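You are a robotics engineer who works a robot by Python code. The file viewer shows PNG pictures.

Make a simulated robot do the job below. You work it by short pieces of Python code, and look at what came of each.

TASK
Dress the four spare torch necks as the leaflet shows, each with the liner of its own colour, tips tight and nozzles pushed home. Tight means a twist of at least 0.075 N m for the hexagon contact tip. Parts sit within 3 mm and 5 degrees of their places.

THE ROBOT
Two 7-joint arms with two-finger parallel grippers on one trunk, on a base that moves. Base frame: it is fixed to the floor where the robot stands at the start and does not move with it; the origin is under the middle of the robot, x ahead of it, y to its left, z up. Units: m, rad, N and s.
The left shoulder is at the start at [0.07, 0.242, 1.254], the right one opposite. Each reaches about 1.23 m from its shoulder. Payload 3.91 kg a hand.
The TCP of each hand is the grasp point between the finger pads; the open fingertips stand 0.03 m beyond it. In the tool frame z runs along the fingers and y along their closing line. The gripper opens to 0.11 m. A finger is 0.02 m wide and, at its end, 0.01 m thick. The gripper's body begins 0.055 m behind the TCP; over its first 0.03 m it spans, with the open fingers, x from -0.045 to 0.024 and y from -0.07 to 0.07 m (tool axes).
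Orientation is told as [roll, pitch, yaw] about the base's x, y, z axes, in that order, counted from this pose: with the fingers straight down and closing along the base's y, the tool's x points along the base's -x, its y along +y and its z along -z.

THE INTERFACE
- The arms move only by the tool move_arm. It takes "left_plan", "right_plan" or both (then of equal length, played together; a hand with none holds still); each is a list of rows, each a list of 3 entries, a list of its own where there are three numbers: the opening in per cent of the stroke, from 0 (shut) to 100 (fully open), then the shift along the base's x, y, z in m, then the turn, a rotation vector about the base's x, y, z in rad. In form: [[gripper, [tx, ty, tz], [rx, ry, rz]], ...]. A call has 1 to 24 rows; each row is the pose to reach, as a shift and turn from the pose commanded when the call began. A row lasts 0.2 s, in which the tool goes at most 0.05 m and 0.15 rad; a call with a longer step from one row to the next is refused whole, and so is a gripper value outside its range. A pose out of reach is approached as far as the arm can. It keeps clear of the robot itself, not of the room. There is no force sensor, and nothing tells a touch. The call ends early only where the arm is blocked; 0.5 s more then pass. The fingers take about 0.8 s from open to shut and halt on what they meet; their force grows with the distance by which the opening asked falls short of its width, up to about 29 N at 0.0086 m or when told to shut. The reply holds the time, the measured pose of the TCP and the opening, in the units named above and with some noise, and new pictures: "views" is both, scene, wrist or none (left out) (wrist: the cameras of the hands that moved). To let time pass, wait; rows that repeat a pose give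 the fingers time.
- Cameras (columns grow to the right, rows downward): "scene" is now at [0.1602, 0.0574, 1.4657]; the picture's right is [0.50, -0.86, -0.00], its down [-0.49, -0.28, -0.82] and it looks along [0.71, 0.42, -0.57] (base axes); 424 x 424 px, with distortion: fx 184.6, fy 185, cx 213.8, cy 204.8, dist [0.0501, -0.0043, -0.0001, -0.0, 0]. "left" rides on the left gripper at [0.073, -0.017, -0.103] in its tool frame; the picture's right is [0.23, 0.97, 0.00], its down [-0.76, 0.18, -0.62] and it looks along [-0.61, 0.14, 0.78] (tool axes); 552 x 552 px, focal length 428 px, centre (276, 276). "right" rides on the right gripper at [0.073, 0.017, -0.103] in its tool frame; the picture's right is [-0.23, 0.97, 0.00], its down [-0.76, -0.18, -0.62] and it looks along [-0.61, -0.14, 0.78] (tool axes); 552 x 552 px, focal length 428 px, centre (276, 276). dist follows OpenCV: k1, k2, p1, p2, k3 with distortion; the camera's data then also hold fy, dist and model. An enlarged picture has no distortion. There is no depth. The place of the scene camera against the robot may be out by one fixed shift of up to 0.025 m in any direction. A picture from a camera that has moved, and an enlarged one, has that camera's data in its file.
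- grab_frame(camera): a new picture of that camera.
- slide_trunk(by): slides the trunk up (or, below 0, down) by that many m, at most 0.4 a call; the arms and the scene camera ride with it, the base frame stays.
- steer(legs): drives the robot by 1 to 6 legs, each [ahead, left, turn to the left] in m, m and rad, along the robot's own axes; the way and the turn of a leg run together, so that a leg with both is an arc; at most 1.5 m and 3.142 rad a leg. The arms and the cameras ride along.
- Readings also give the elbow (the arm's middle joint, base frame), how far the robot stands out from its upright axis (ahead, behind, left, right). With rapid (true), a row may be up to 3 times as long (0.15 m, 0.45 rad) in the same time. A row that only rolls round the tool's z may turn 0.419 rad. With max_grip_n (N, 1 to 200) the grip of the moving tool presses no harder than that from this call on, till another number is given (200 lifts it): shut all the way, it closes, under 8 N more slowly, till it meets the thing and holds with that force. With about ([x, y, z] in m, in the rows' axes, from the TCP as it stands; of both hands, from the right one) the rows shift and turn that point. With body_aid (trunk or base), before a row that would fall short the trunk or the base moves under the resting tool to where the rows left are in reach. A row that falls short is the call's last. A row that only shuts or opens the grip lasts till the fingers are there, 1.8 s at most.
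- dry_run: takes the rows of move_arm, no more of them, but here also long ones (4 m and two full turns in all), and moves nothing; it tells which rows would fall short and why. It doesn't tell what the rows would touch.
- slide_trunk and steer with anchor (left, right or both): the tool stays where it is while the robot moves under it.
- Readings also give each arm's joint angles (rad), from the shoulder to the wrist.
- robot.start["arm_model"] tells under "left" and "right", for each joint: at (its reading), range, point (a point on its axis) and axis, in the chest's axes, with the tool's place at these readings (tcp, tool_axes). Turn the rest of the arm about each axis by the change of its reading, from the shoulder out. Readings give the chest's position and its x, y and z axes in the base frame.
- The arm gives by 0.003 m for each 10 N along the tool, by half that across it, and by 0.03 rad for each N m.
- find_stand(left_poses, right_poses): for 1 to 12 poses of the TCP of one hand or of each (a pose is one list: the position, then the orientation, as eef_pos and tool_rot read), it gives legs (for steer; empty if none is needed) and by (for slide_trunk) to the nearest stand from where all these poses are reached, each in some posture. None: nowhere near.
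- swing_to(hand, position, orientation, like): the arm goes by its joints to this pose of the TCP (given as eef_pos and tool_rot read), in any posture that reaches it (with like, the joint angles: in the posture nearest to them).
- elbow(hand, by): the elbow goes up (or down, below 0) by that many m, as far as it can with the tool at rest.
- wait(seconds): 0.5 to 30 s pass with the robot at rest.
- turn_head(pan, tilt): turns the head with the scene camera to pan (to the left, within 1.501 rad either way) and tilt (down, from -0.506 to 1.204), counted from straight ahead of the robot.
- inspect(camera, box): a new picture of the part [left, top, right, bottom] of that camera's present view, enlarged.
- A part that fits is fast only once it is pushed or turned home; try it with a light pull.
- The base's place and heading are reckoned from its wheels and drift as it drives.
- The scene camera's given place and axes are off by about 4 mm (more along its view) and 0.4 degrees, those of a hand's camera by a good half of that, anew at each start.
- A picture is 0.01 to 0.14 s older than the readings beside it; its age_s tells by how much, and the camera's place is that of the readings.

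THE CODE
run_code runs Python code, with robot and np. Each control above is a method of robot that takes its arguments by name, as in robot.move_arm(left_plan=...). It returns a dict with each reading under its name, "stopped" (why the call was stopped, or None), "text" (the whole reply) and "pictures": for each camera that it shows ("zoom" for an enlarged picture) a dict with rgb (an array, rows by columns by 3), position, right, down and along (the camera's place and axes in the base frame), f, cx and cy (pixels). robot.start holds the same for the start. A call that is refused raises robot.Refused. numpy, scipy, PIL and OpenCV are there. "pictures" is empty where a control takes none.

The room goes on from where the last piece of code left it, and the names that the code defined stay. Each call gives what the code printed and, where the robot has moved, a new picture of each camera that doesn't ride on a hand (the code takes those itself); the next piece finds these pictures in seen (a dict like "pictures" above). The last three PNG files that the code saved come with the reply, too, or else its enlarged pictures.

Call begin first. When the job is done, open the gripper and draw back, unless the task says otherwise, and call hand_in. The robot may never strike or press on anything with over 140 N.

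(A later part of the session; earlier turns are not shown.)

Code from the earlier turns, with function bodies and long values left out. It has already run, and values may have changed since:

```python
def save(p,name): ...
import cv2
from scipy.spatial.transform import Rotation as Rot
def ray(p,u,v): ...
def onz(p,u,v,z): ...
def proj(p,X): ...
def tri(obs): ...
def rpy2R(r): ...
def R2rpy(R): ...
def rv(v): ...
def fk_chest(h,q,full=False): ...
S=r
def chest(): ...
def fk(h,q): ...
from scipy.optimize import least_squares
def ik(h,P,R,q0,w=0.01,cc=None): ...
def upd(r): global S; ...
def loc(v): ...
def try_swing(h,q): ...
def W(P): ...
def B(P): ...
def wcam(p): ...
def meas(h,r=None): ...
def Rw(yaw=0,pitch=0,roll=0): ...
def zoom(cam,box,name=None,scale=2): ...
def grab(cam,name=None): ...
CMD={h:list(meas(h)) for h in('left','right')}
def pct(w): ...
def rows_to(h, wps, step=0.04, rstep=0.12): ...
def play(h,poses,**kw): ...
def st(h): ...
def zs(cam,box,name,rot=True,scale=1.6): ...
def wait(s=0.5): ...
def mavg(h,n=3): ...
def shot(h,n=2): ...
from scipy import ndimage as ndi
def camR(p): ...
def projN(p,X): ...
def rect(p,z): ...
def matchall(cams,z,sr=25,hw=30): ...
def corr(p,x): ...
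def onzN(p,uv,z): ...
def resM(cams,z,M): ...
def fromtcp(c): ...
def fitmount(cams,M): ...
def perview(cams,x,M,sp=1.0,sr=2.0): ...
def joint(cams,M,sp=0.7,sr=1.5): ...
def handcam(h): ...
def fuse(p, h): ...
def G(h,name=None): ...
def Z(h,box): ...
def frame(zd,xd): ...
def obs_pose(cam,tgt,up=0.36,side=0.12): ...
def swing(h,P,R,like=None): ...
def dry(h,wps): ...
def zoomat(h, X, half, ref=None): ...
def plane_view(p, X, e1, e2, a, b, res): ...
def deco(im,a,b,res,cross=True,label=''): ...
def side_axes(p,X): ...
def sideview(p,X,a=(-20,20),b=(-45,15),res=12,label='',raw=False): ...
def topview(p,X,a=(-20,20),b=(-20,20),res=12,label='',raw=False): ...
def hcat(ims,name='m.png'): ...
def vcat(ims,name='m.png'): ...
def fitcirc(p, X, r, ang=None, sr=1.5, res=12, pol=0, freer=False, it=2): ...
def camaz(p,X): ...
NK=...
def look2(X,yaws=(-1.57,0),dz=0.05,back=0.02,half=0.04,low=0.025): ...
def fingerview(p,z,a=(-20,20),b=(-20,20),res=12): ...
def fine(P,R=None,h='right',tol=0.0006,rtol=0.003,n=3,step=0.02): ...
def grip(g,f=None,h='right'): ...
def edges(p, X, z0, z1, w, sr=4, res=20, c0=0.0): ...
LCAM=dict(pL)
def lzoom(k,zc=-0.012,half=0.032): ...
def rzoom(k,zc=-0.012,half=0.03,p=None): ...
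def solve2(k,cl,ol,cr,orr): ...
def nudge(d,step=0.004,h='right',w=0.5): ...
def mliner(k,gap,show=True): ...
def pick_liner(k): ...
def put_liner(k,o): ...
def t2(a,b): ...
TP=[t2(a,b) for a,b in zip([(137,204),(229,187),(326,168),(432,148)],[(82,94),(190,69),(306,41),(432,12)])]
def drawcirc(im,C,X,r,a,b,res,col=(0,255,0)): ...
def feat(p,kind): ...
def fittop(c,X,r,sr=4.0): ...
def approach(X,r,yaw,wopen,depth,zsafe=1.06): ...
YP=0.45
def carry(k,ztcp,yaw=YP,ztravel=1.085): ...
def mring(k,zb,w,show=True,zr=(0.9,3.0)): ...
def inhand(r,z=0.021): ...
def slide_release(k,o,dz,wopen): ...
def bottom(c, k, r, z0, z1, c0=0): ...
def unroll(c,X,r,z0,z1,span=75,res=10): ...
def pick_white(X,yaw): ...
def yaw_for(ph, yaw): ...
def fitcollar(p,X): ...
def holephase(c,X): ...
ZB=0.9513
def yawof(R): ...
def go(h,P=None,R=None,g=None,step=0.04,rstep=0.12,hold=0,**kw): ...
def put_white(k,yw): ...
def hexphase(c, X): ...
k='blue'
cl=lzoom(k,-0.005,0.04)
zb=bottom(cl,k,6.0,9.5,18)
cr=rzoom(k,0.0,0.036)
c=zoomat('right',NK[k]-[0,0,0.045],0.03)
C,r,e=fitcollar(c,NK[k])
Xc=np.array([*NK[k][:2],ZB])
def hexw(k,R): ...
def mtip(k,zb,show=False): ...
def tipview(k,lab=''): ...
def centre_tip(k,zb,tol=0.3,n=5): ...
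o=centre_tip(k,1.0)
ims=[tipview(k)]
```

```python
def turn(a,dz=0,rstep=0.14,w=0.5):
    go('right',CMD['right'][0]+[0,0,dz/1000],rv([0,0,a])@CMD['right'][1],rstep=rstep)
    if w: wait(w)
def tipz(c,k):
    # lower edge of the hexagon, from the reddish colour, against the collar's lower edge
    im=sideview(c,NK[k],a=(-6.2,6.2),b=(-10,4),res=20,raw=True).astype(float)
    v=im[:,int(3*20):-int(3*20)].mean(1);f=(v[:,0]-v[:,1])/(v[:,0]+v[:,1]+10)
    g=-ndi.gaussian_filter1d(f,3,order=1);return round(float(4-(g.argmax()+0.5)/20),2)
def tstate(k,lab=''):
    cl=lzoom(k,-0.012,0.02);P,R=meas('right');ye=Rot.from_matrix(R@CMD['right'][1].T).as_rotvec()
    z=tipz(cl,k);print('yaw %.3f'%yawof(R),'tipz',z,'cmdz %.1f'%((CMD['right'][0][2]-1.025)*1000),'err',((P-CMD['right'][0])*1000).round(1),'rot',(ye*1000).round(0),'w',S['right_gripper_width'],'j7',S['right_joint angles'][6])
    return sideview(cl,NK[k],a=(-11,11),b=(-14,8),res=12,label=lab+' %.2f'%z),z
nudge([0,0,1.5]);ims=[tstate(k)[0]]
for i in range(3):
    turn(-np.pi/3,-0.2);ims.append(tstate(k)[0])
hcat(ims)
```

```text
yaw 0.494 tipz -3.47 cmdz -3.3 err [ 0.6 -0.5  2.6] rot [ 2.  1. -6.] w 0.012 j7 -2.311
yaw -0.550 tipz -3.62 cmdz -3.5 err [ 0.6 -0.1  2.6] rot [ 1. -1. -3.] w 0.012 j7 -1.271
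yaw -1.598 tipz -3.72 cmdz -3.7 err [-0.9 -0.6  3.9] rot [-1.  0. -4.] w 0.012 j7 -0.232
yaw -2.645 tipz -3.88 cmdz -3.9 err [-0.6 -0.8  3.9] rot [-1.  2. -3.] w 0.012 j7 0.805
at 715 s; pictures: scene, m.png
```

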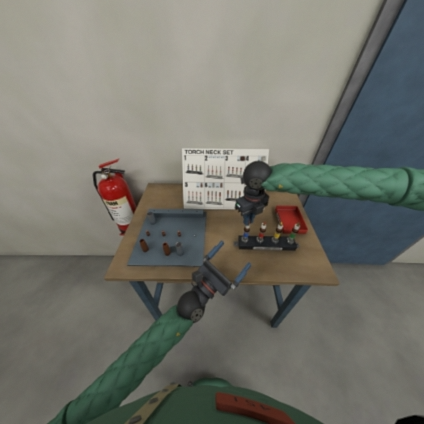

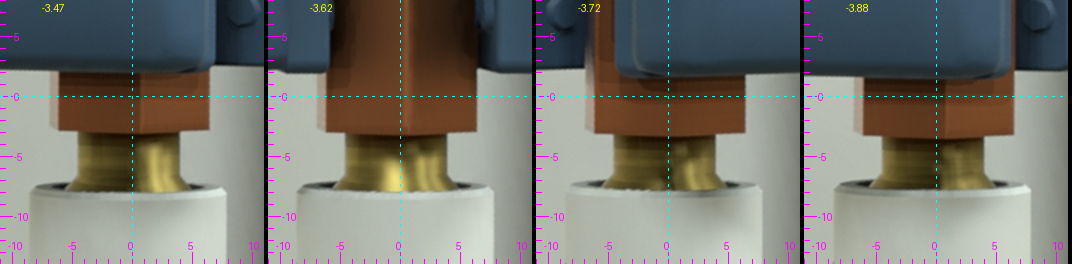

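```python
def gapz(c,k):
    # gap between the hexagon's lower edge and the diffuser's rim, at the outer columns
    im=sideview(c,NK[k],a=(-3.5,3.5),b=(-12,2),res=20,raw=True).astype(float).mean(1)
    f=(im[:,0]-im[:,1])/(im[:,0]+im[:,1]+10);g=-ndi.gaussian_filter1d(im[:,0]*0+f,3,order=1)
    z=2-(np.arange(len(f))+0.5)/20;b=ndi.gaussian_filter1d(im[:,2],2.5,order=1)*(z<-6.5)
    return z[g.argmax()],z[b.argmax()]
def tstate(k,lab=''):
    cl=lzoom(k,-0.012,0.02);P,R=meas('right');ye=Rot.from_matrix(R@CMD['right'][1].T).as_rotvec()
    z,zd=gapz(cl,k);print('yaw %.3f'%yawof(R),'tipz %.2f rim %.2f gap %.2f'%(z,zd,z-zd),'cmdz %.1f'%((CMD['right'][0][2]-1.025)*1000),'err',((P-CMD['right'][0])*1000).round(1),'rot',(ye*1000).round(0),'w',S['right_gripper_width'],'j7',S['right_joint angles'][6])
    return sideview(cl,NK[k],a=(-11,11),b=(-14,8),res=10,label=lab+' %.2f'%(z-zd)),z-zd
nudge([0,0,1.0]);ims=[tstate(k)[0]]
for i in range(2):
    turn(-np.pi/3,-0.15);ims.append(tstate(k)[0])
go('right',CMD['right'][0]+[0,0,0.001],None,None);grip(pct(0.026));ims.append(tstate(k,'open')[0]);hcat(ims)
```

```text
yaw -2.645 tipz -4.03 rim -7.97 gap 3.95 cmdz -2.9 err [-0.6 -0.8  2.9] rot [-1.  2. -3.] w 0.012 j7 0.805
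yaw -3.696 tipz -4.17 rim -7.93 gap 3.75 cmdz -3.0 err [-0.7 -1.2  2.9] rot [ 0. -4. -7.] w 0.012 j7 1.847
yaw -4.739 tipz -4.33 rim -7.88 gap 3.55 cmdz -3.2 err [-1.1 -0.   1.8] rot [-3. -2. -3.] w 0.012 j7 2.876
width 0.0262
yaw -4.739 tipz -4.33 rim -7.82 gap 3.50 cmdz -2.2 err [0.2 0.  1. ] rot [-1. -1. -3.] w 0.0262 j7 2.876
at 722 s; pictures: scene, m.png
```

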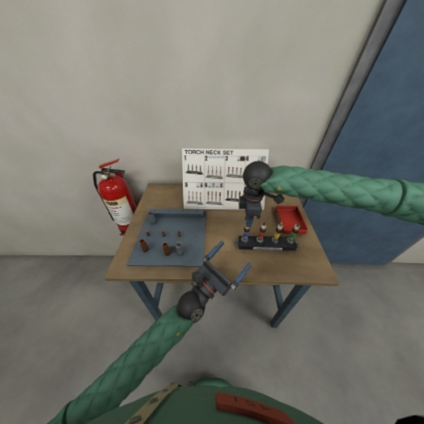

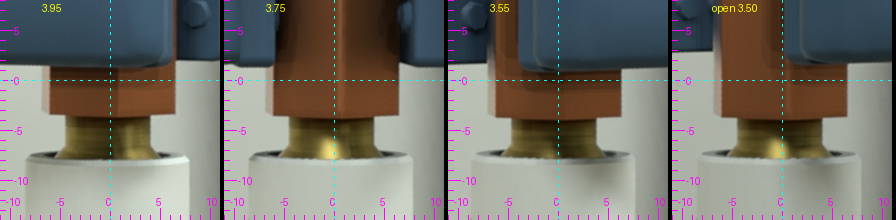

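```python
def rewind(k,a,dz=0):
    turn(a/2,0,w=0);turn(a/2,dz)
    c=rzoom(k,-0.02,0.03);off=(c['P']+c['R'][:,2]*0.03-NK[k])*1000
    if np.linalg.norm(off[:2])>0.4: nudge([-off[0]*0.7,-off[1]*0.7,0])
    print('regrip at',off.round(2));return off
def stroke(k,n=15,da=np.pi/9,f=15,log=True):
    grip(0,f);w0=S['right_gripper_width'];ws=[]
    for i in range(n):
        turn(-da,-da/(2*np.pi)*1.0,w=0);w=S['right_gripper_width'];ws.append(round(w*1000,1))
        if w>w0+0.00035: print('resists',ws);return i+1,True
    wait();print(ws);return n,False
ims=[]
rewind(k,5*np.pi/3,-2.0);n,t=stroke(k);ims.append(tstate(k)[0])
if not t:
    grip(pct(0.026));rewind(k,5*np.pi/3);n,t=stroke(k);ims.append(tstate(k)[0])
hcat(ims)
```

```text
regrip at [-0.08  0.23  0.39]
width 0.012
[12.0, 12.0, 12.0, 12.0, 12.0, 12.0, 12.0, 12.0, 12.0, 12.0, 12.0, 12.0, 12.0, 12.0, 12.0]
yaw -4.741 tipz -5.42 rim -7.93 gap 2.50 cmdz -5.0 err [ 0.1 -0.9 -0.4] rot [ 4. -2. -5.] w 0.012 j7 2.88
width 0.0261
regrip at [-0.46  0.29 -0.29]
width 0.012
[12.0, 12.0, 12.0, 12.0, 12.0, 12.0, 12.0, 12.0, 12.0, 12.0, 12.0, 12.0, 12.0, 12.0, 12.0]
yaw -4.738 tipz -7.72 rim -7.88 gap 0.15 cmdz -5.9 err [-1.3 -1.2 -0. ] rot [ 1.  2. -2.] w 0.012 j7 2.871
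at 776 s; pictures: scene, m.png
```

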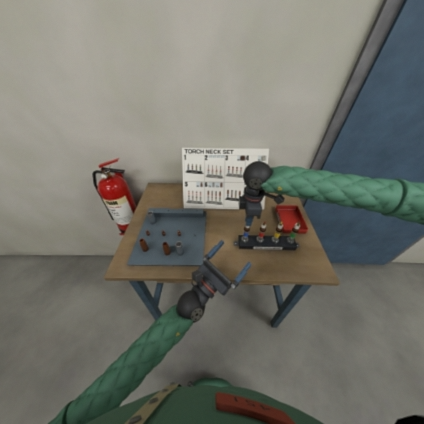

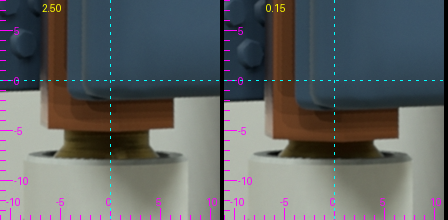

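```python
ims=[]
for j in range(2):
    grip(pct(0.026));rewind(k,5*np.pi/3);n,t=stroke(k);ims.append(tstate(k)[0])
    if t: break
hcat(ims)
```

```text
width 0.0261
regrip at [ 0.16 -0.1  -1.42]
width 0.0122
resists [12.1, 12.1, 12.1, 12.1, 12.1, 12.1, 12.1, 12.1, 12.1, 13.2]
yaw -2.992 tipz -7.72 rim -7.88 gap 0.15 cmdz -6.4 err [-1.4  0.9 -1. ] rot [ 7. -3. -1.] w 0.0132 j7 1.152
at 798 s; pictures: scene, m.png
```

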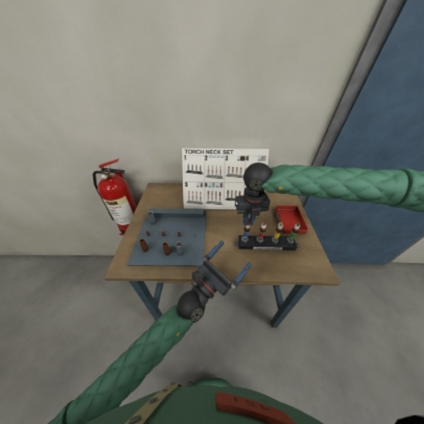

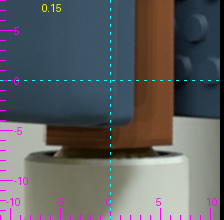

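```python
def hexang(k,show=False):
    c=rzoom(k,-0.015,0.028);X=NK[k];q=feat(c,'red');C=np.array([X[0],X[1],0.990-0.0062]);a0=camaz(c,C);an=a0+np.radians(np.linspace(-75,75,101));s=np.arange(5,8,0.04)
    pts=C+np.stack([np.cos(an)[:,None]*s,np.sin(an)[:,None]*s,0*an[:,None]*s],-1)/1000
    uv=(projN(q,pts)-0.5).astype(np.float32);v=cv2.remap(ndi.gaussian_filter(q['rgb'][...,0],1.2),uv[...,0],uv[...,1],cv2.INTER_LINEAR)
    r=s[np.gradient(v,axis=1).argmin(1)];xy=np.c_[np.cos(an)*r,np.sin(an)*r];best=None
    for p0 in (-20,0,20):
        def f(x):
            n=np.radians(x[2]+60*np.arange(6));return ((xy-x[:2])@np.array([np.cos(n),np.sin(n)])).max(1)-6.1
        sol=least_squares(f,[0,0,p0],loss='cauchy',f_scale=0.1)
        if best is None or sol.cost<best.cost: best=sol
    ph=(best.x[2]-90+30)%60-30;rel=(ph-np.degrees(yawof(c['R']))+30)%60-30
    print('hex %.1f deg, against the hand %.1f'%(ph,rel),best.x[:2].round(2),'res %.2f'%np.median(abs(best.fun)))
    return ph,rel,topview(c,C,a=(-14,14),b=(-14,14),res=12,label='%.1f'%ph)
grip(pct(0.026));ph,rel,i1=hexang(k)
hcat([i1,tipview(k)])
```

```text
width 0.0264
hex 24.1 deg, against the hand 15.5 [-0.31 -0.07] res 0.05
at 799 s; pictures: scene, m.png
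```

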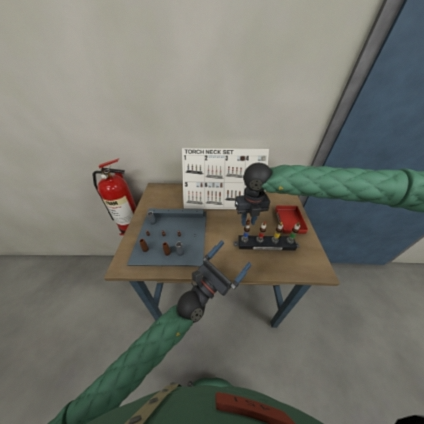

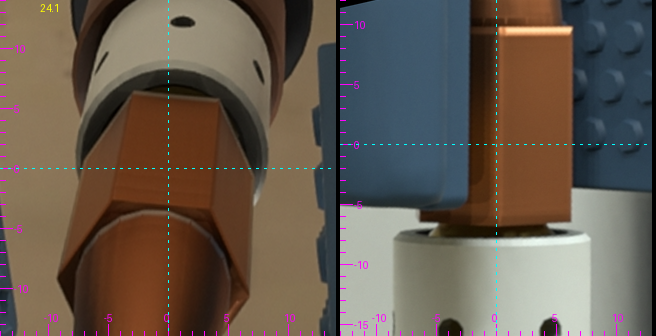

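```python
def snug(k,rel,f=25,n=7,da=3):
    turn(np.radians(rel));grip(0,f);w0=S['right_gripper_width'];log=[]
    for i in range(n):
        turn(-np.radians(da));P,R=meas('right');ye=Rot.from_matrix(R@CMD['right'][1].T).as_rotvec()
        log.append((da*(i+1),round(S['right_gripper_width']*1000,1),round(ye[2]*1000),S['right_joint angles'][6]))
        if S['right_gripper_width']>w0+0.0008: break
    print(log);grip(pct(0.026));return hexang(k)
ph2,rel2,i2=snug(k,rel)
hcat([i1,i2,tipview(k)])
```

```text
width 0.012
[(3, 12.1, 5, 0.922), (6, 12.3, 4, 0.977), (9, 12.5, 0, 1.031), (12, 12.8, 5, 1.086), (15, 13.1, 8, 1.133)]
width 0.0258
hex 24.3 deg, against the hand 15.4 [-0.29 -0.06] res 0.05
at 808 s; pictures: scene, m.png
```

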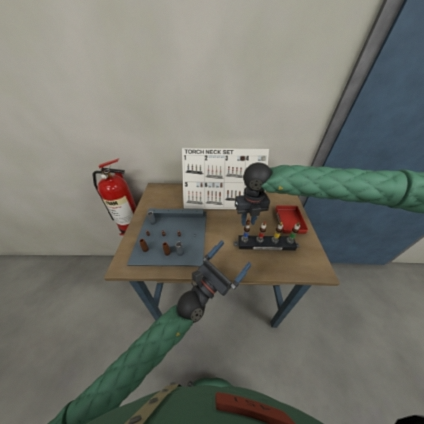

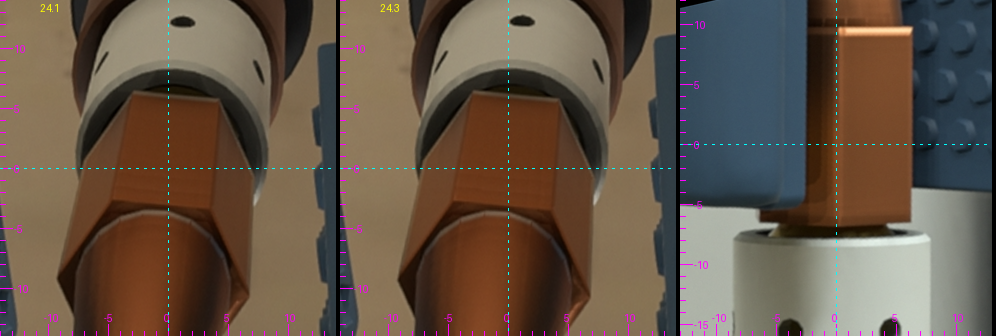

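```python
def leave():
    nudge([0,0,40],step=0.01,w=0);go('right',[*CMD['right'][0][:2],1.09])
def pick_tip(X):
    go('right',[0.68,0.0,1.09],Rw(0),pct(0.04),rstep=0.14);go('right',[X[0],X[1],1.06]);go('right',[X[0],X[1],0.96]);wait()
    c=zoomat('right',X-[0,0,0.012],0.022);C,e=fittop(c,X,3.15,sr=3.0);print('top',(C-X)*1000,e);assert e<0.1;X[:2]=C[:2]
    ph,d,res=hexphase(c,X);print('hex',ph,d,res);assert res<0.15
    approach(X,3.15,np.radians(ph),0.026,0.0265)
    c=zoomat('right',X,0.022);C,e=fittop(c,X,3.15,1.5);d=(C-c['P'])*1000;print('rel',d,e)
    if 0.4<np.linalg.norm(d[:2])<2.5: nudge([d[0]*0.7,d[1]*0.7,0])
    grip(0,15);assert 0.0113<S['right_gripper_width']<0.0125
def start_tip(k):
    carry(k,0.990+0.014+0.0345,0.5)
    cl=lzoom(k,-0.005,0.04);zb=bottom(cl,k,6.0,9.5,18);print(zb);zb=zb[0];assert 10.5<zb<16.5
    o=mtip(k,zb,True);assert np.linalg.norm(o)<2
    if np.linalg.norm(o)>0.8: nudge([-o[0]*0.7,-o[1]*0.7,0]);o=mtip(k,zb)
    nudge([-o[0]*0.7,-o[1]*0.7,1.0-zb],step=0.003);o=centre_tip(k,1.0)
    ims=[tipview(k)];nudge([0,0,-2],step=0.001);ims.append(tipview(k));nudge([0,0,-2.6],step=0.001);ims.append(tipview(k));st('right');hcat(ims,'b.png')
leave();pick_tip(TP[1]);k='red';start_tip(k)
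```

```text
top [ 0.632  -0.2054  0.    ] 0.012592159784260239
hex -1.3538106444154963 [-0.2681  0.1424] 0.03319775878413811
seen [ 0.1282 -0.1317  0.    ] 0.009539341634539173
rel [  0.7817  -0.3514 -41.3389] 0.004969302525101276
at [-0.6294 -0.2146  3.0935] [ 0.0012 -0.0034 -0.0211]
rel [-0.0565  0.5041 -3.0935] 0.008638550153686708
width 0.0122
(13.93, [17.3, 13.9])
off [0.6795 0.1107] tip [ 0.228  -0.0217 18.5286] (-0.58, 13.93, 0.38) (-0.13, 24.8, 0.43) (array([0.55, 0.3 ]), 0.23) [-0.0053 -0.001   0.4959]
off [0.2898 0.5457] tip [-0.207   0.3094  5.3603] (-0.58, 13.93, 0.4) (-0.18, 24.8, 0.41) (array([0.03, 0.18]), 0.18) [-0.0053 -0.0007  0.4958]
off [0.3434 0.5159] tip [-0.0942  0.3115  5.3609] (-0.6, 13.93, 0.41) (-0.18, 24.8, 0.43) (array([0.02, 0.16]), 0.19) [-0.0053 -0.0007  0.4958]
off [0.3195 0.5126] tip [-0.1248  0.3045  5.3609] (-0.58, 13.93, 0.41) (-0.18, 24.8, 0.43) (array([0.05, 0.16]), 0.19) [-0.0053 -0.0007  0.4958]
off [-0.4515 -0.5001] tip [-0.9801 -0.7504  5.7089] (0.67, 13.93, 0.41) (-0.08, 24.8, 0.43) (array([-0.1 ,  0.43]), 0.17) [-0.0055 -0.0013  0.4958]
off [-0.5826 -0.5036] tip [-1.0661 -0.7296  5.7131] (0.77, 13.93, 0.39) (-0.18, 24.8, 0.42) (array([-0.03,  0.32]), 0.18) [-0.0055 -0.0014  0.4958]
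right t 847.1 P [ 0.6296 -0.2077  1.0229] err_mm [-0.2542  0.3662  1.93  ] rpy [-0.006  0.     0.495] w 0.0122 q [1.435, 0.935, -1.703, 2.133, -1.78, 1.412, -2.416]
at 847 s; pictures: scene, a.png, m.png, b.png
```

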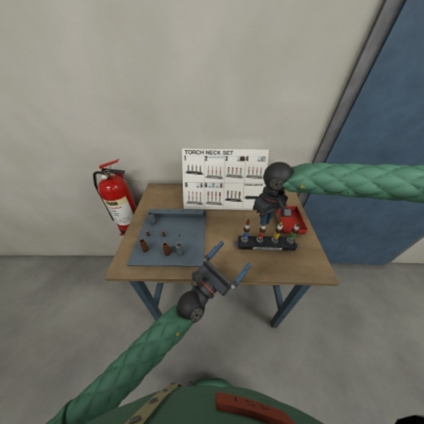

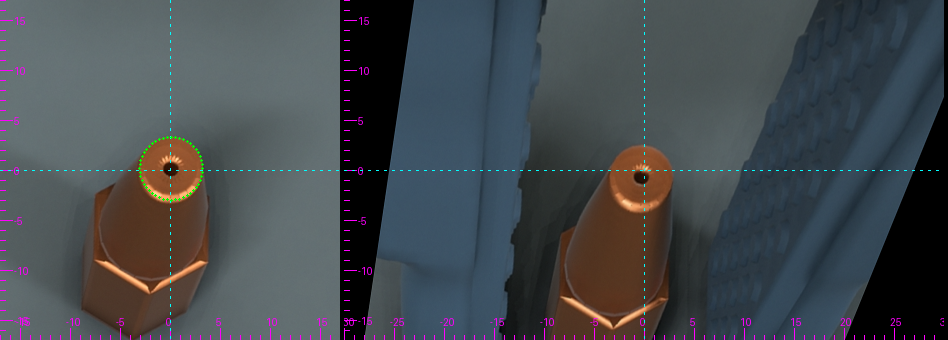

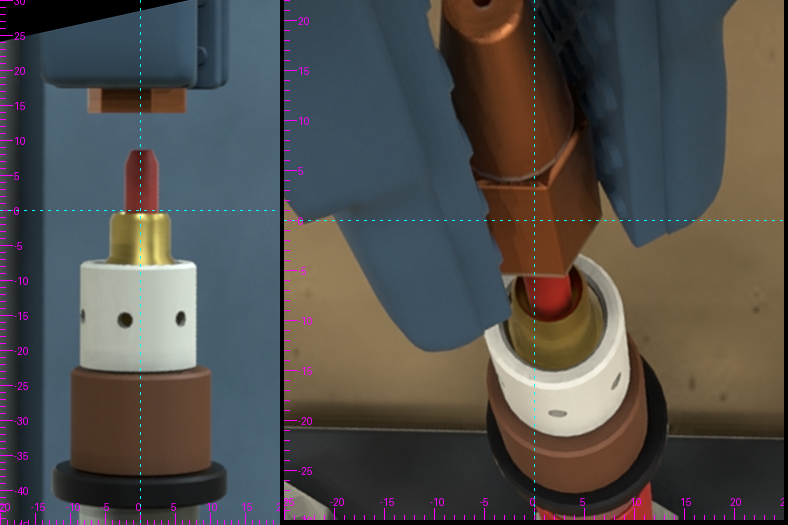

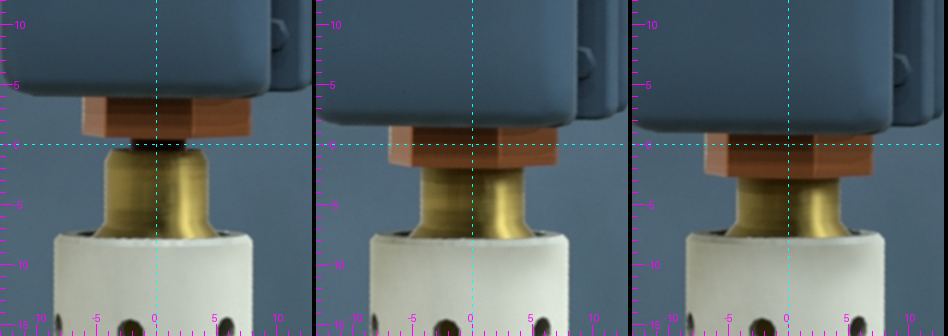

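```python
def screw(k):
    ims=[];tot=0
    for j in range(6):
        if j: grip(pct(0.026));rewind(k,5*np.pi/3)
        n,t=stroke(k);tot+=n*20;ims.append(tstate(k,str(tot))[0]);hcat(ims,'a.png')
        if t: break
    else: raise RuntimeError('never tight')
    grip(pct(0.026));ph,rel,i1=hexang(k)
    if rel<-5: rel+=60
    ph2,rel2,i2=snug(k,rel)
    hcat([i1,i2,tipview(k)],'b.png');print('turned',tot)
screw(k)
```

```text
width 0.0122
[12.2, 12.2, 12.2, 12.2, 12.2, 12.2, 12.2, 12.2, 12.2, 12.2, 12.2, 12.2, 12.2, 12.2, 12.2]
yaw -4.744 tipz -4.42 rim -8.03 gap 3.60 cmdz -4.9 err [0.5 0.6 0.7] rot [ 1. -4. -8.] w 0.0122 j7 2.779
width 0.026
regrip at [-0.08  0.09 -1.78]
width 0.0122
[12.1, 12.1, 12.1, 12.1, 12.1, 12.1, 12.1, 12.1, 12.1, 12.1, 12.1, 12.1, 12.1, 12.1, 12.1]
yaw -4.739 tipz -5.38 rim -7.97 gap 2.60 cmdz -5.7 err [ 1.   0.7 -1.6] rot [ 1. -1. -3.] w 0.0121 j7 2.773
width 0.026
regrip at [-0.2  -0.12 -2.3 ]
width 0.012
[12.0, 12.0, 12.0, 12.0, 12.0, 12.0, 12.0, 12.0, 12.0, 12.0, 12.0, 12.0, 12.0, 12.0, 12.0]
yaw -4.738 tipz -7.82 rim -7.93 gap 0.10 cmdz -6.5 err [ 0.7  0.8 -1.6] rot [ 3. -4. -2.] w 0.012 j7 2.773
width 0.0261
regrip at [-0.21 -0.07 -4.84]
width 0.0121
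resists [12.0, 12.0, 12.0, 12.0, 12.0, 12.0, 12.0, 12.0, 12.1, 13.6]
yaw -2.995 tipz -7.57 rim -7.68 gap 0.10 cmdz -7.1 err [-0.7 -1.  -2.2] rot [ 3. -3. -4.] w 0.0136 j7 1.047
width 0.0265
hex 27.8 deg, against the hand 19.4 [-0.39 -0.03] res 0.04
width 0.0119
[(3, 12.0, 2, 0.754), (6, 12.0, 1, 0.806), (9, 12.5, 3, 0.857), (12, 12.9, 2, 0.909)]
width 0.0256
hex 27.8 deg, against the hand 12.2 [-0.32  0.07] res 0.10
turned 1100
at 949 s; pictures: scene, a.png, b.png
```

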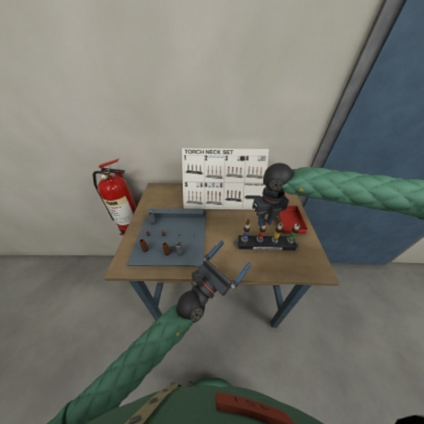

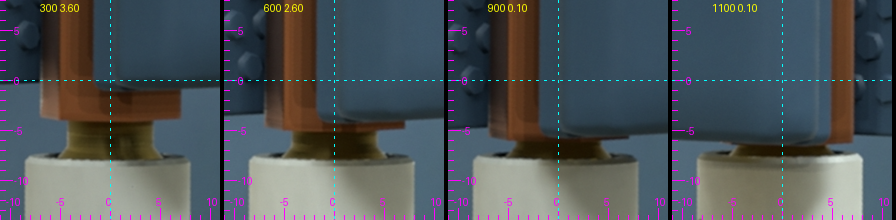

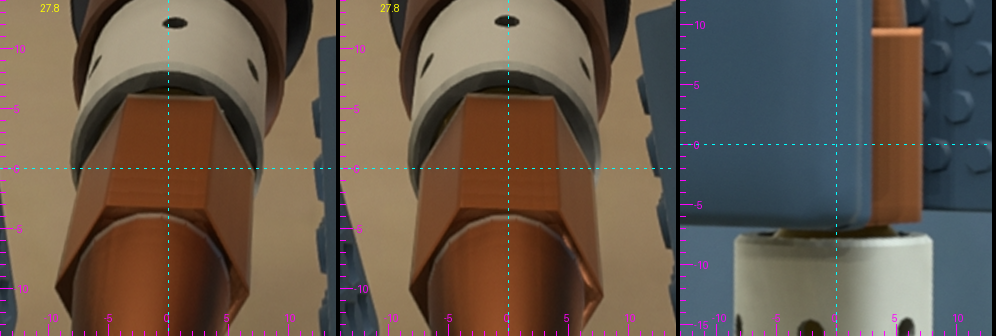

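```python
def rewind(k,a,zt=None):
    turn(a/2,0,w=0);turn(a/2,0)
    c=rzoom(k,-0.02,0.03);off=(c['P']+c['R'][:,2]*0.03-NK[k])*1000
    dz=0 if zt is None else np.clip(zt-off[2],-1.5,2)
    if np.linalg.norm(off[:2])>0.4 or abs(dz)>0.5: nudge([-off[0]*0.7,-off[1]*0.7,dz])
    print('regrip at',off.round(2),dz);return off
def screw(k):
    ims=[];tot=0
    for j in range(6):
        if j: grip(pct(0.026));rewind(k,5*np.pi/3,max(-2.5,0.8-0.9*j))
        n,t=stroke(k);tot+=n*20;ims.append(tstate(k,str(tot))[0]);hcat(ims,'a.png')
        if t: break
    else: raise RuntimeError('never tight')
    grip(pct(0.026));ph,rel,i1=hexang(k)
    if rel<-5: rel+=60
    ph2,rel2,i2=snug(k,rel)
    hcat([i1,i2,tipview(k)],'b.png');print('turned',tot)
def centre_tip(k,zb,tol=0.5,n=3):
    for i in range(n):
        o=mtip(k,zb)
        if np.linalg.norm(o)<tol: break
        assert np.linalg.norm(o)<2
        if i<n-1: nudge([-o[0]*0.6,-o[1]*0.6,0])
    return o
leave();pick_tip(TP[2]);k='yellow';start_tip(k)
```

```text
top [ 0.2046 -0.6693  0.    ] 0.023079109330243725
hex -1.4468458051480297 [-0.3275  0.1628] 0.030151757833542625
seen [1.795  0.9158 0.    ] 0.02676606041919101
rel [ -1.6348  -0.2121 -40.4399] 0.003717438483857946
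at [-2.2626 -0.3455  4.0868] [ 0.0007 -0.0003 -0.0276]
rel [ 0.0632 -0.0694 -4.0868] 0.03493713456688381
width 0.0121
(16.98, [17.0])
Traceback (most recent call last):
  File "code81", line 26, in <module>
    leave();pick_tip(TP[2]);k='yellow';start_tip(k)
                                       ~~~~~~~~~^^^
  File "code79", line 14, in start_tip
    cl=lzoom(k,-0.005,0.04);zb=bottom(cl,k,6.0,9.5,18);print(zb);zb=zb[0];assert 10.5<zb<16.5
                                                                                 ^^^^^^^^^^^^
AssertionError
at 981 s; pictures: scene, a.png
```

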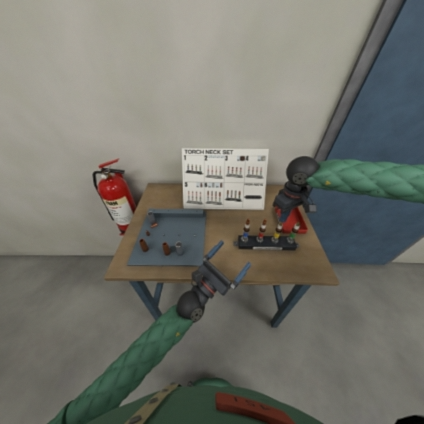

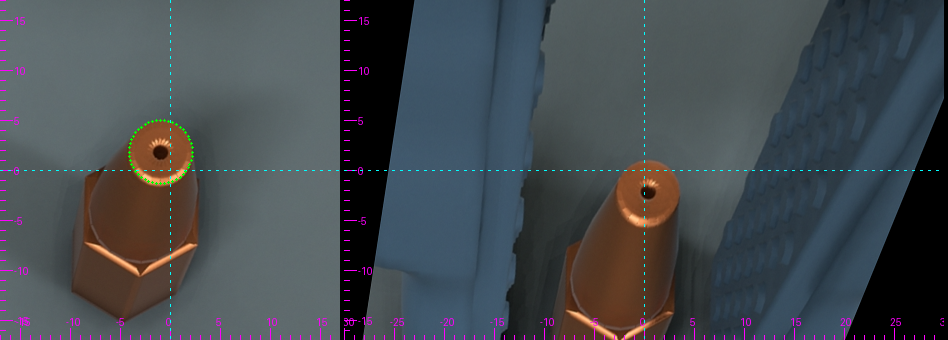

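```python
cl=lzoom(k,0.0,0.04);cr=rzoom(k,0.0,0.036);print(cr['reg'],(cr['P']+cr['R'][:,2]*0.03-NK[k])*1000,R2rpy(cr['R']));st('right')
hcat([sideview(cl,NK[k],a=(-18,18),b=(-15,35),res=10),inhand(6,0.003)])
```

```text
(array([1.14, 0.56]), 0.22) [-0.6079 -1.4823 18.3064] [ 0.003  -0.0032  0.5058]
right t 981.1 P [ 0.6295 -0.2729  1.0383] err_mm [ 0.4092 -1.552  -0.2   ] rpy [ 0.003 -0.002  0.505] w 0.0 q [1.431, 1.059, -1.662, 2.145, -1.749, 1.428, -2.545]
at 981 s; pictures: m.png
```

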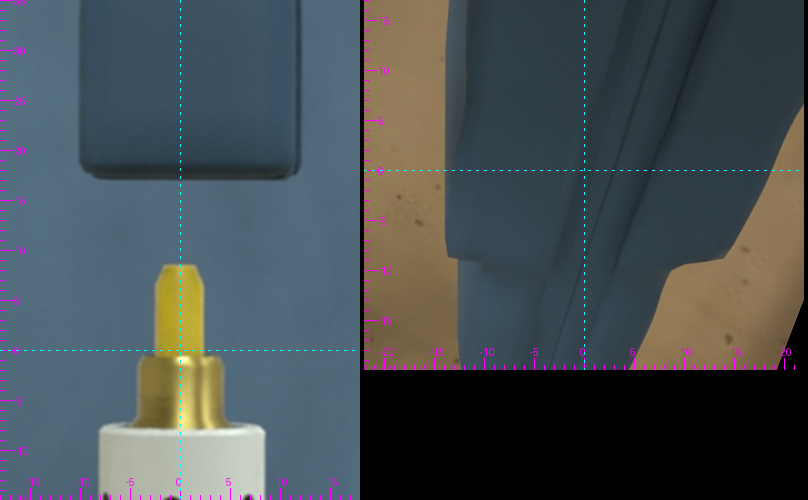

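```python
a=zoom('scene',[122,195,212,285],'z1.png');b=zoom('scene',[200,190,345,295],'z2.png')
```

```text
at 981 s; pictures: z1.png, z2.png
```

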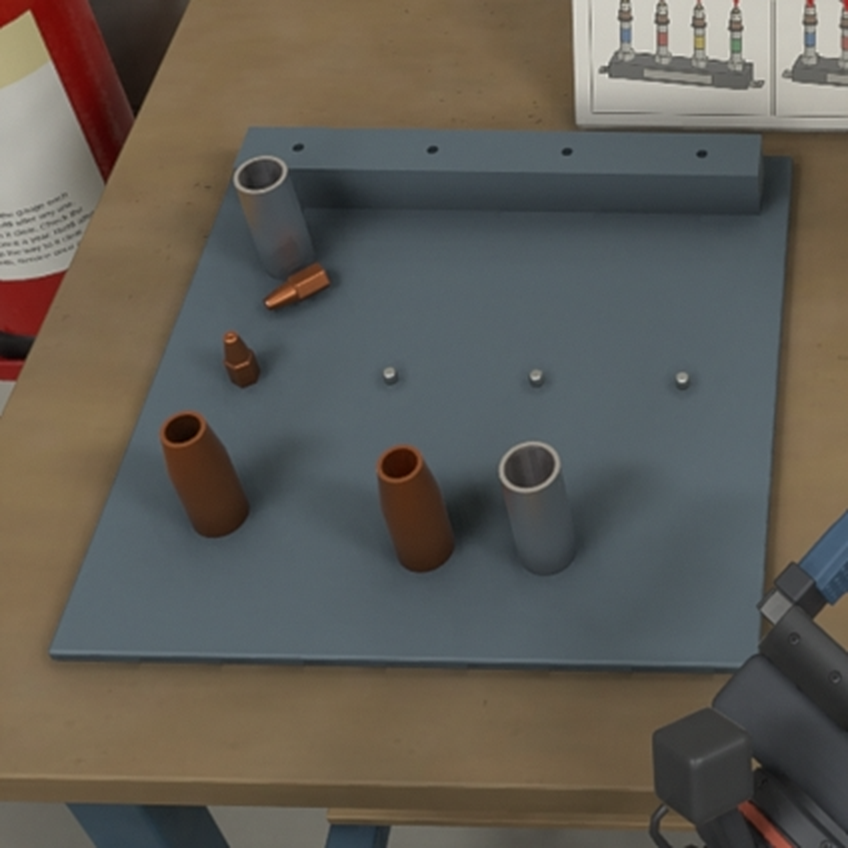

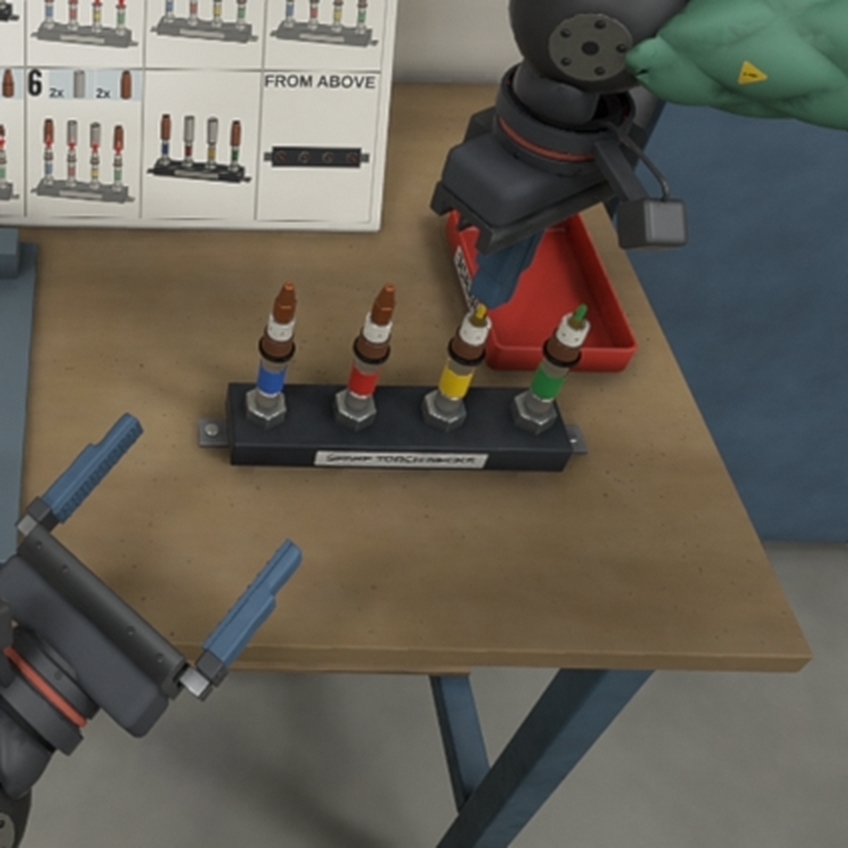

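```python
go('right',[*CMD['right'][0][:2],1.09]);go('right',[0.68,0.0,1.09],Rw(0),100,rstep=0.14);go('right',[0.70,0.24,1.06]);go('right',[0.70,0.24,0.99]);wait()
XL=np.array([0.725,0.265,0.864]);v1=zoomat('right',XL,0.06)
go('right',[0.72,0.24,0.99],Rw(-1.57),rstep=0.14);wait();v2=zoomat('right',XL,0.06)
hcat([topview(c,XL,a=(-55,55),b=(-60,50),res=7) for c in(v1,v2)])
```

```text
at 992 s; pictures: scene, m.png
```

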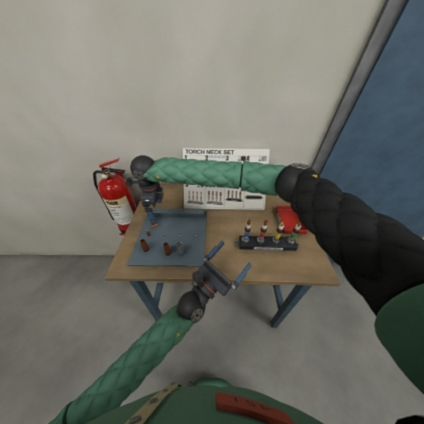

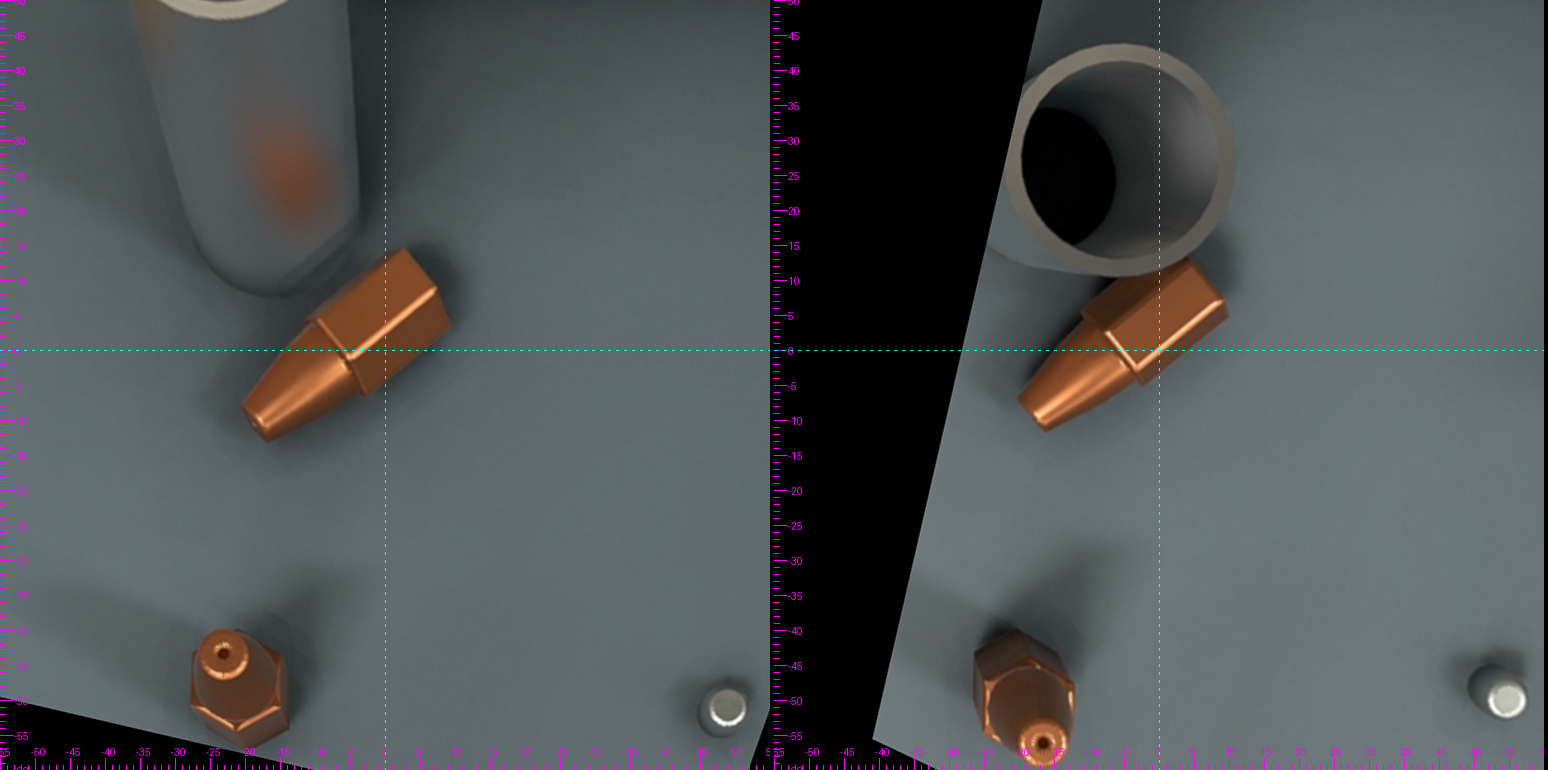

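```python
def pick_tip(X):
    go('right',[*CMD['right'][0][:2],1.06]);go('right',[X[0],X[1],1.06],Rw(0),pct(0.04),rstep=0.14);go('right',[X[0],X[1],0.96]);wait()
    c=zoomat('right',X-[0,0,0.012],0.022);C,e=fittop(c,X,3.15,sr=3.0);print('top',(C-X)*1000,e);assert e<0.1;X[:2]=C[:2]
    ph,d,res=hexphase(c,X);print('hex',ph,d,res);assert res<0.15
    approach(X,3.15,np.radians(ph),0.026,0.027)
    c=zoomat('right',X,0.022);C,e=fittop(c,X,3.15,1.5);d=(C-c['P'])*1000;print('rel',d,e)
    if 0.4<np.linalg.norm(d[:2])<2.5: nudge([d[0]*0.7,d[1]*0.7,0])
    grip(0,15);assert 0.0113<S['right_gripper_width']<0.0125
pick_tip(TP[3]);ims=[inhand(6,0.010)]
for dz in (3,5,10):
    nudge([0,0,dz],step=0.0015);print(S['right_gripper_width']);ims.append(inhand(6,0.010))
hcat(ims,'b.png')
```

```text
top [ 0.1331 -0.3402  0.    ] 0.010552030631121107
hex -1.2687274290964865 [-0.2834  0.1217] 0.026533668532095156
seen [1.6754 0.5107 0.    ] 0.020859097604555107
rel [ -0.4189   0.3087 -41.5531] 0.024842741858491918
at [-0.6353  0.2016  3.3254] [-0.0031  0.0018 -0.0219]
rel [-0.0621 -0.1664 -3.3254] 0.014361807990059806
width 0.0118
0.0118
0.0118
0.0118
at 1011 s; pictures: scene, a.png, b.png
```

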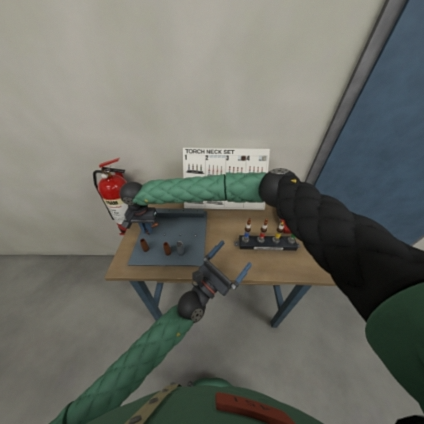

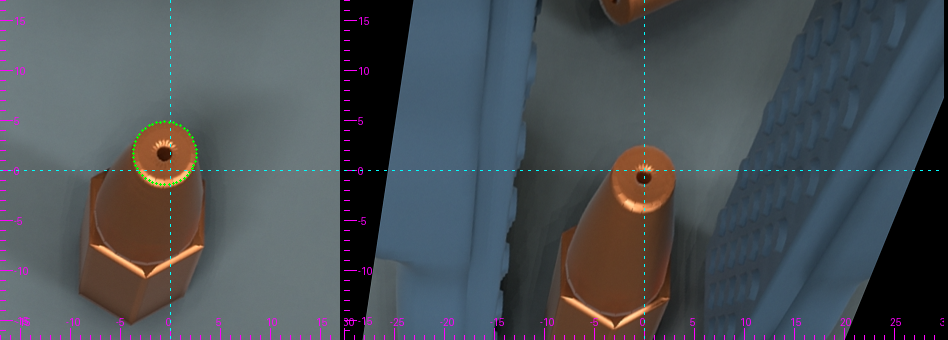

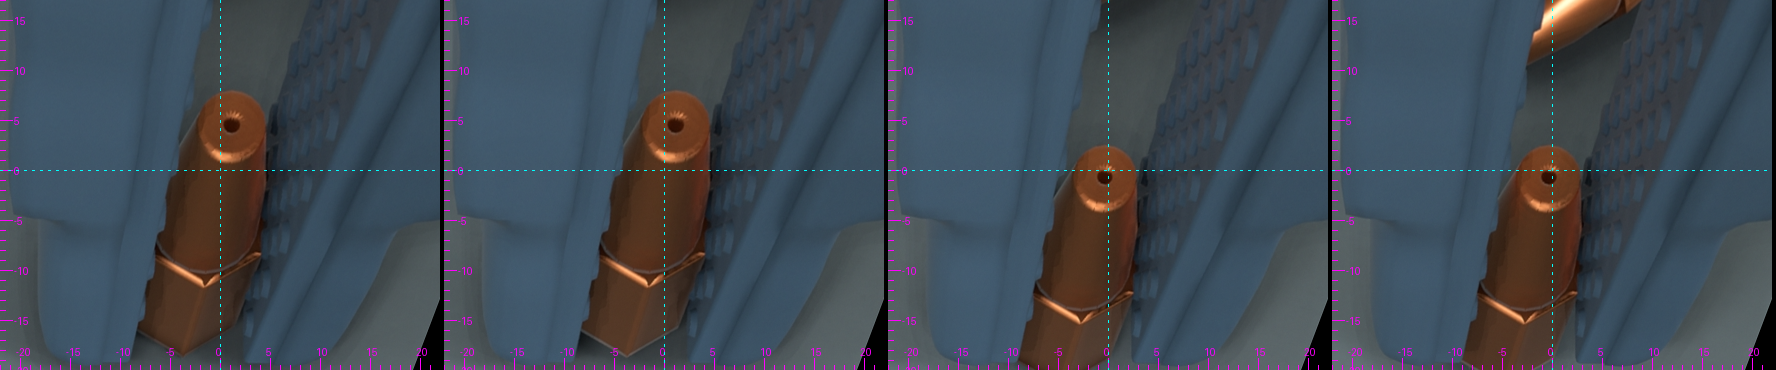

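```python
nudge([0,0,5],step=0.0015);i1=inhand(6,0.011)
nudge([-5,-35,0],step=0.005);p=G('right');print(p['P'],S['right_gripper_width'])
Xc=p['P']+p['R']@np.array([0,0,0.011]);c=zoomat('right',Xc-[0,0,0.012],0.03,p)
hcat([i1,fingerview(c,0.011,a=(-22,22),b=(-35,12),res=10),sideview(c,p['P']-[0,0,0.03],a=(-20,20),b=(-45,30),res=6)],'b.png')
```

```text
[0.6715 0.2502 0.9144] 0.0118
at 1015 s; pictures: scene, b.png
```

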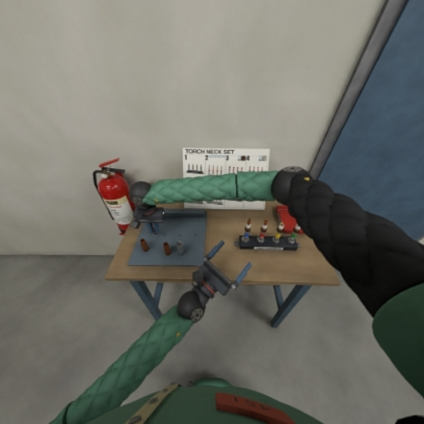

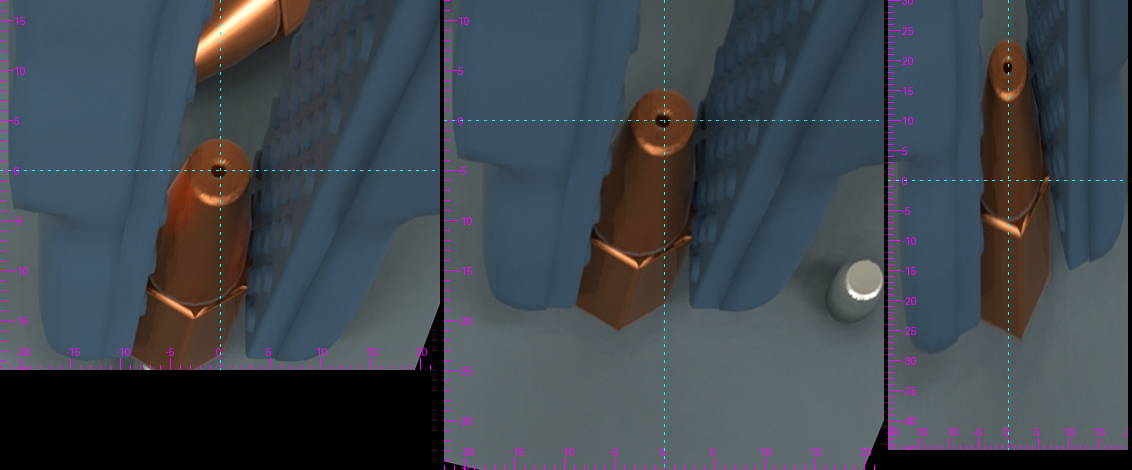

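```python
nudge([0,0,-16],step=0.002);i1=inhand(6,0.011);grip(pct(0.026));i2=inhand(6,0.011)
p=G('right');X=np.array([p['P'][0],p['P'][1],0.888]);c=zoomat('right',X,0.022,p);C,e=fittop(c,X,3.15,1.5);d=(C-c['P'])*1000;print('rel',d,e,hexphase(c,C),R2rpy(c['R']))
assert np.linalg.norm(d[:2])<2 and e<0.1
nudge([d[0]*0.7,d[1]*0.7,d[2]+3.3],step=0.003);grip(0,20);i3=inhand(6,0.003)
nudge([0,0,10],step=0.003);i4=inhand(6,0.003);print(S['right_gripper_width'])
hcat([i1,i2,i3,i4],'b.png')
```

```text
width 0.0262
rel [ -0.0431   0.4955 -10.6988] 0.025213076596307275 (np.float64(-1.244535054953431), array([-0.4236,  0.1404]), np.float64(0.05185682706634687)) [ 0.0049  0.005  -0.0228]
width 0.0119
0.0119
at 1023 s; pictures: scene, b.png
```

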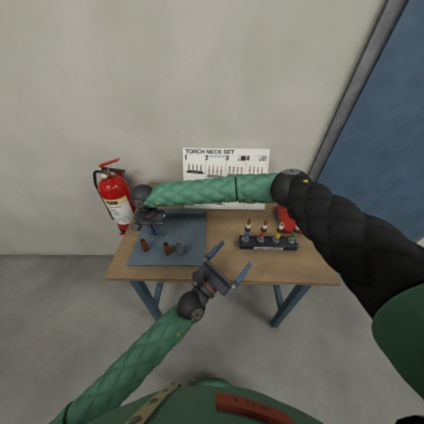

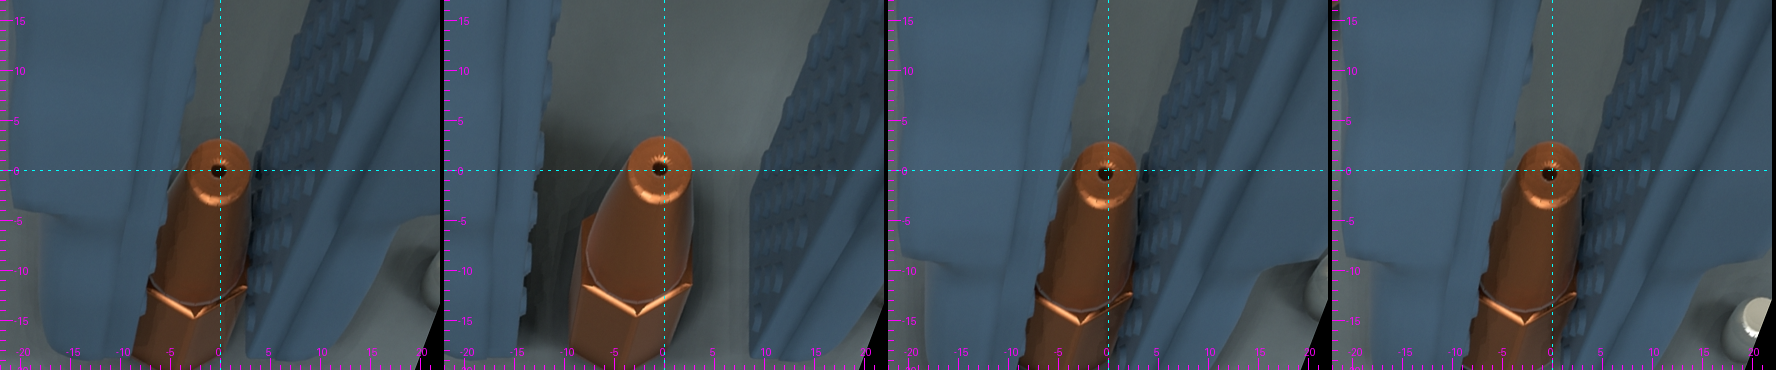

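```python
def carry(k,ztcp,yaw=YP,ztravel=1.085):
    w0=S['right_gripper_width']
    def ok(): assert abs(S['right_gripper_width']-w0)<0.001,'grip changed'
    P0=CMD['right'][0];nudge([0,0,15],step=0.004,w=0);ok();go('right',[P0[0],P0[1],ztravel],step=0.025);ok()
    go('right',[0.70,max(-0.02,NK[k][1]),ztravel],Rw(yaw),step=0.03,rstep=0.12);ok();go('right',[NK[k][0],NK[k][1],ztravel],step=0.03);ok()
    return fine([NK[k][0],NK[k][1],ztcp],Rw(yaw))
k='yellow';start_tip(k)
```

```text
(13.38, [16.6, 13.4])
off [-1.158  -0.0375] tip [-0.8802  0.0995 17.1129] (0.97, 13.92, 0.43) (-0.33, 24.8, 0.46) (array([-0.89,  0.1 ]), 0.26) [0.0007 0.0037 0.4979]
off [-0.0233 -0.0887] tip [ 0.372   0.0861 17.0575] (0.07, 13.92, 0.43) (-0.38, 24.8, 0.47) (array([-0.08,  0.38]), 0.28) [0.0021 0.0035 0.4983]
off [0.1279 0.044 ] tip [0.2059 0.0738 5.2253] (-0.13, 13.92, 0.47) (-0.33, 24.8, 0.47) (array([0.59, 0.01]), 0.22) [0.0021 0.0025 0.4985]
right t 1040.3 P [ 0.6292 -0.2718  1.0221] err_mm [-0.7711 -0.6181  0.58  ] rpy [0.002 0.005 0.497] w 0.0119 q [1.361, 1.051, -1.616, 2.131, -1.784, 1.438, -2.541]
at 1040 s; pictures: scene, m.png, b.png
```

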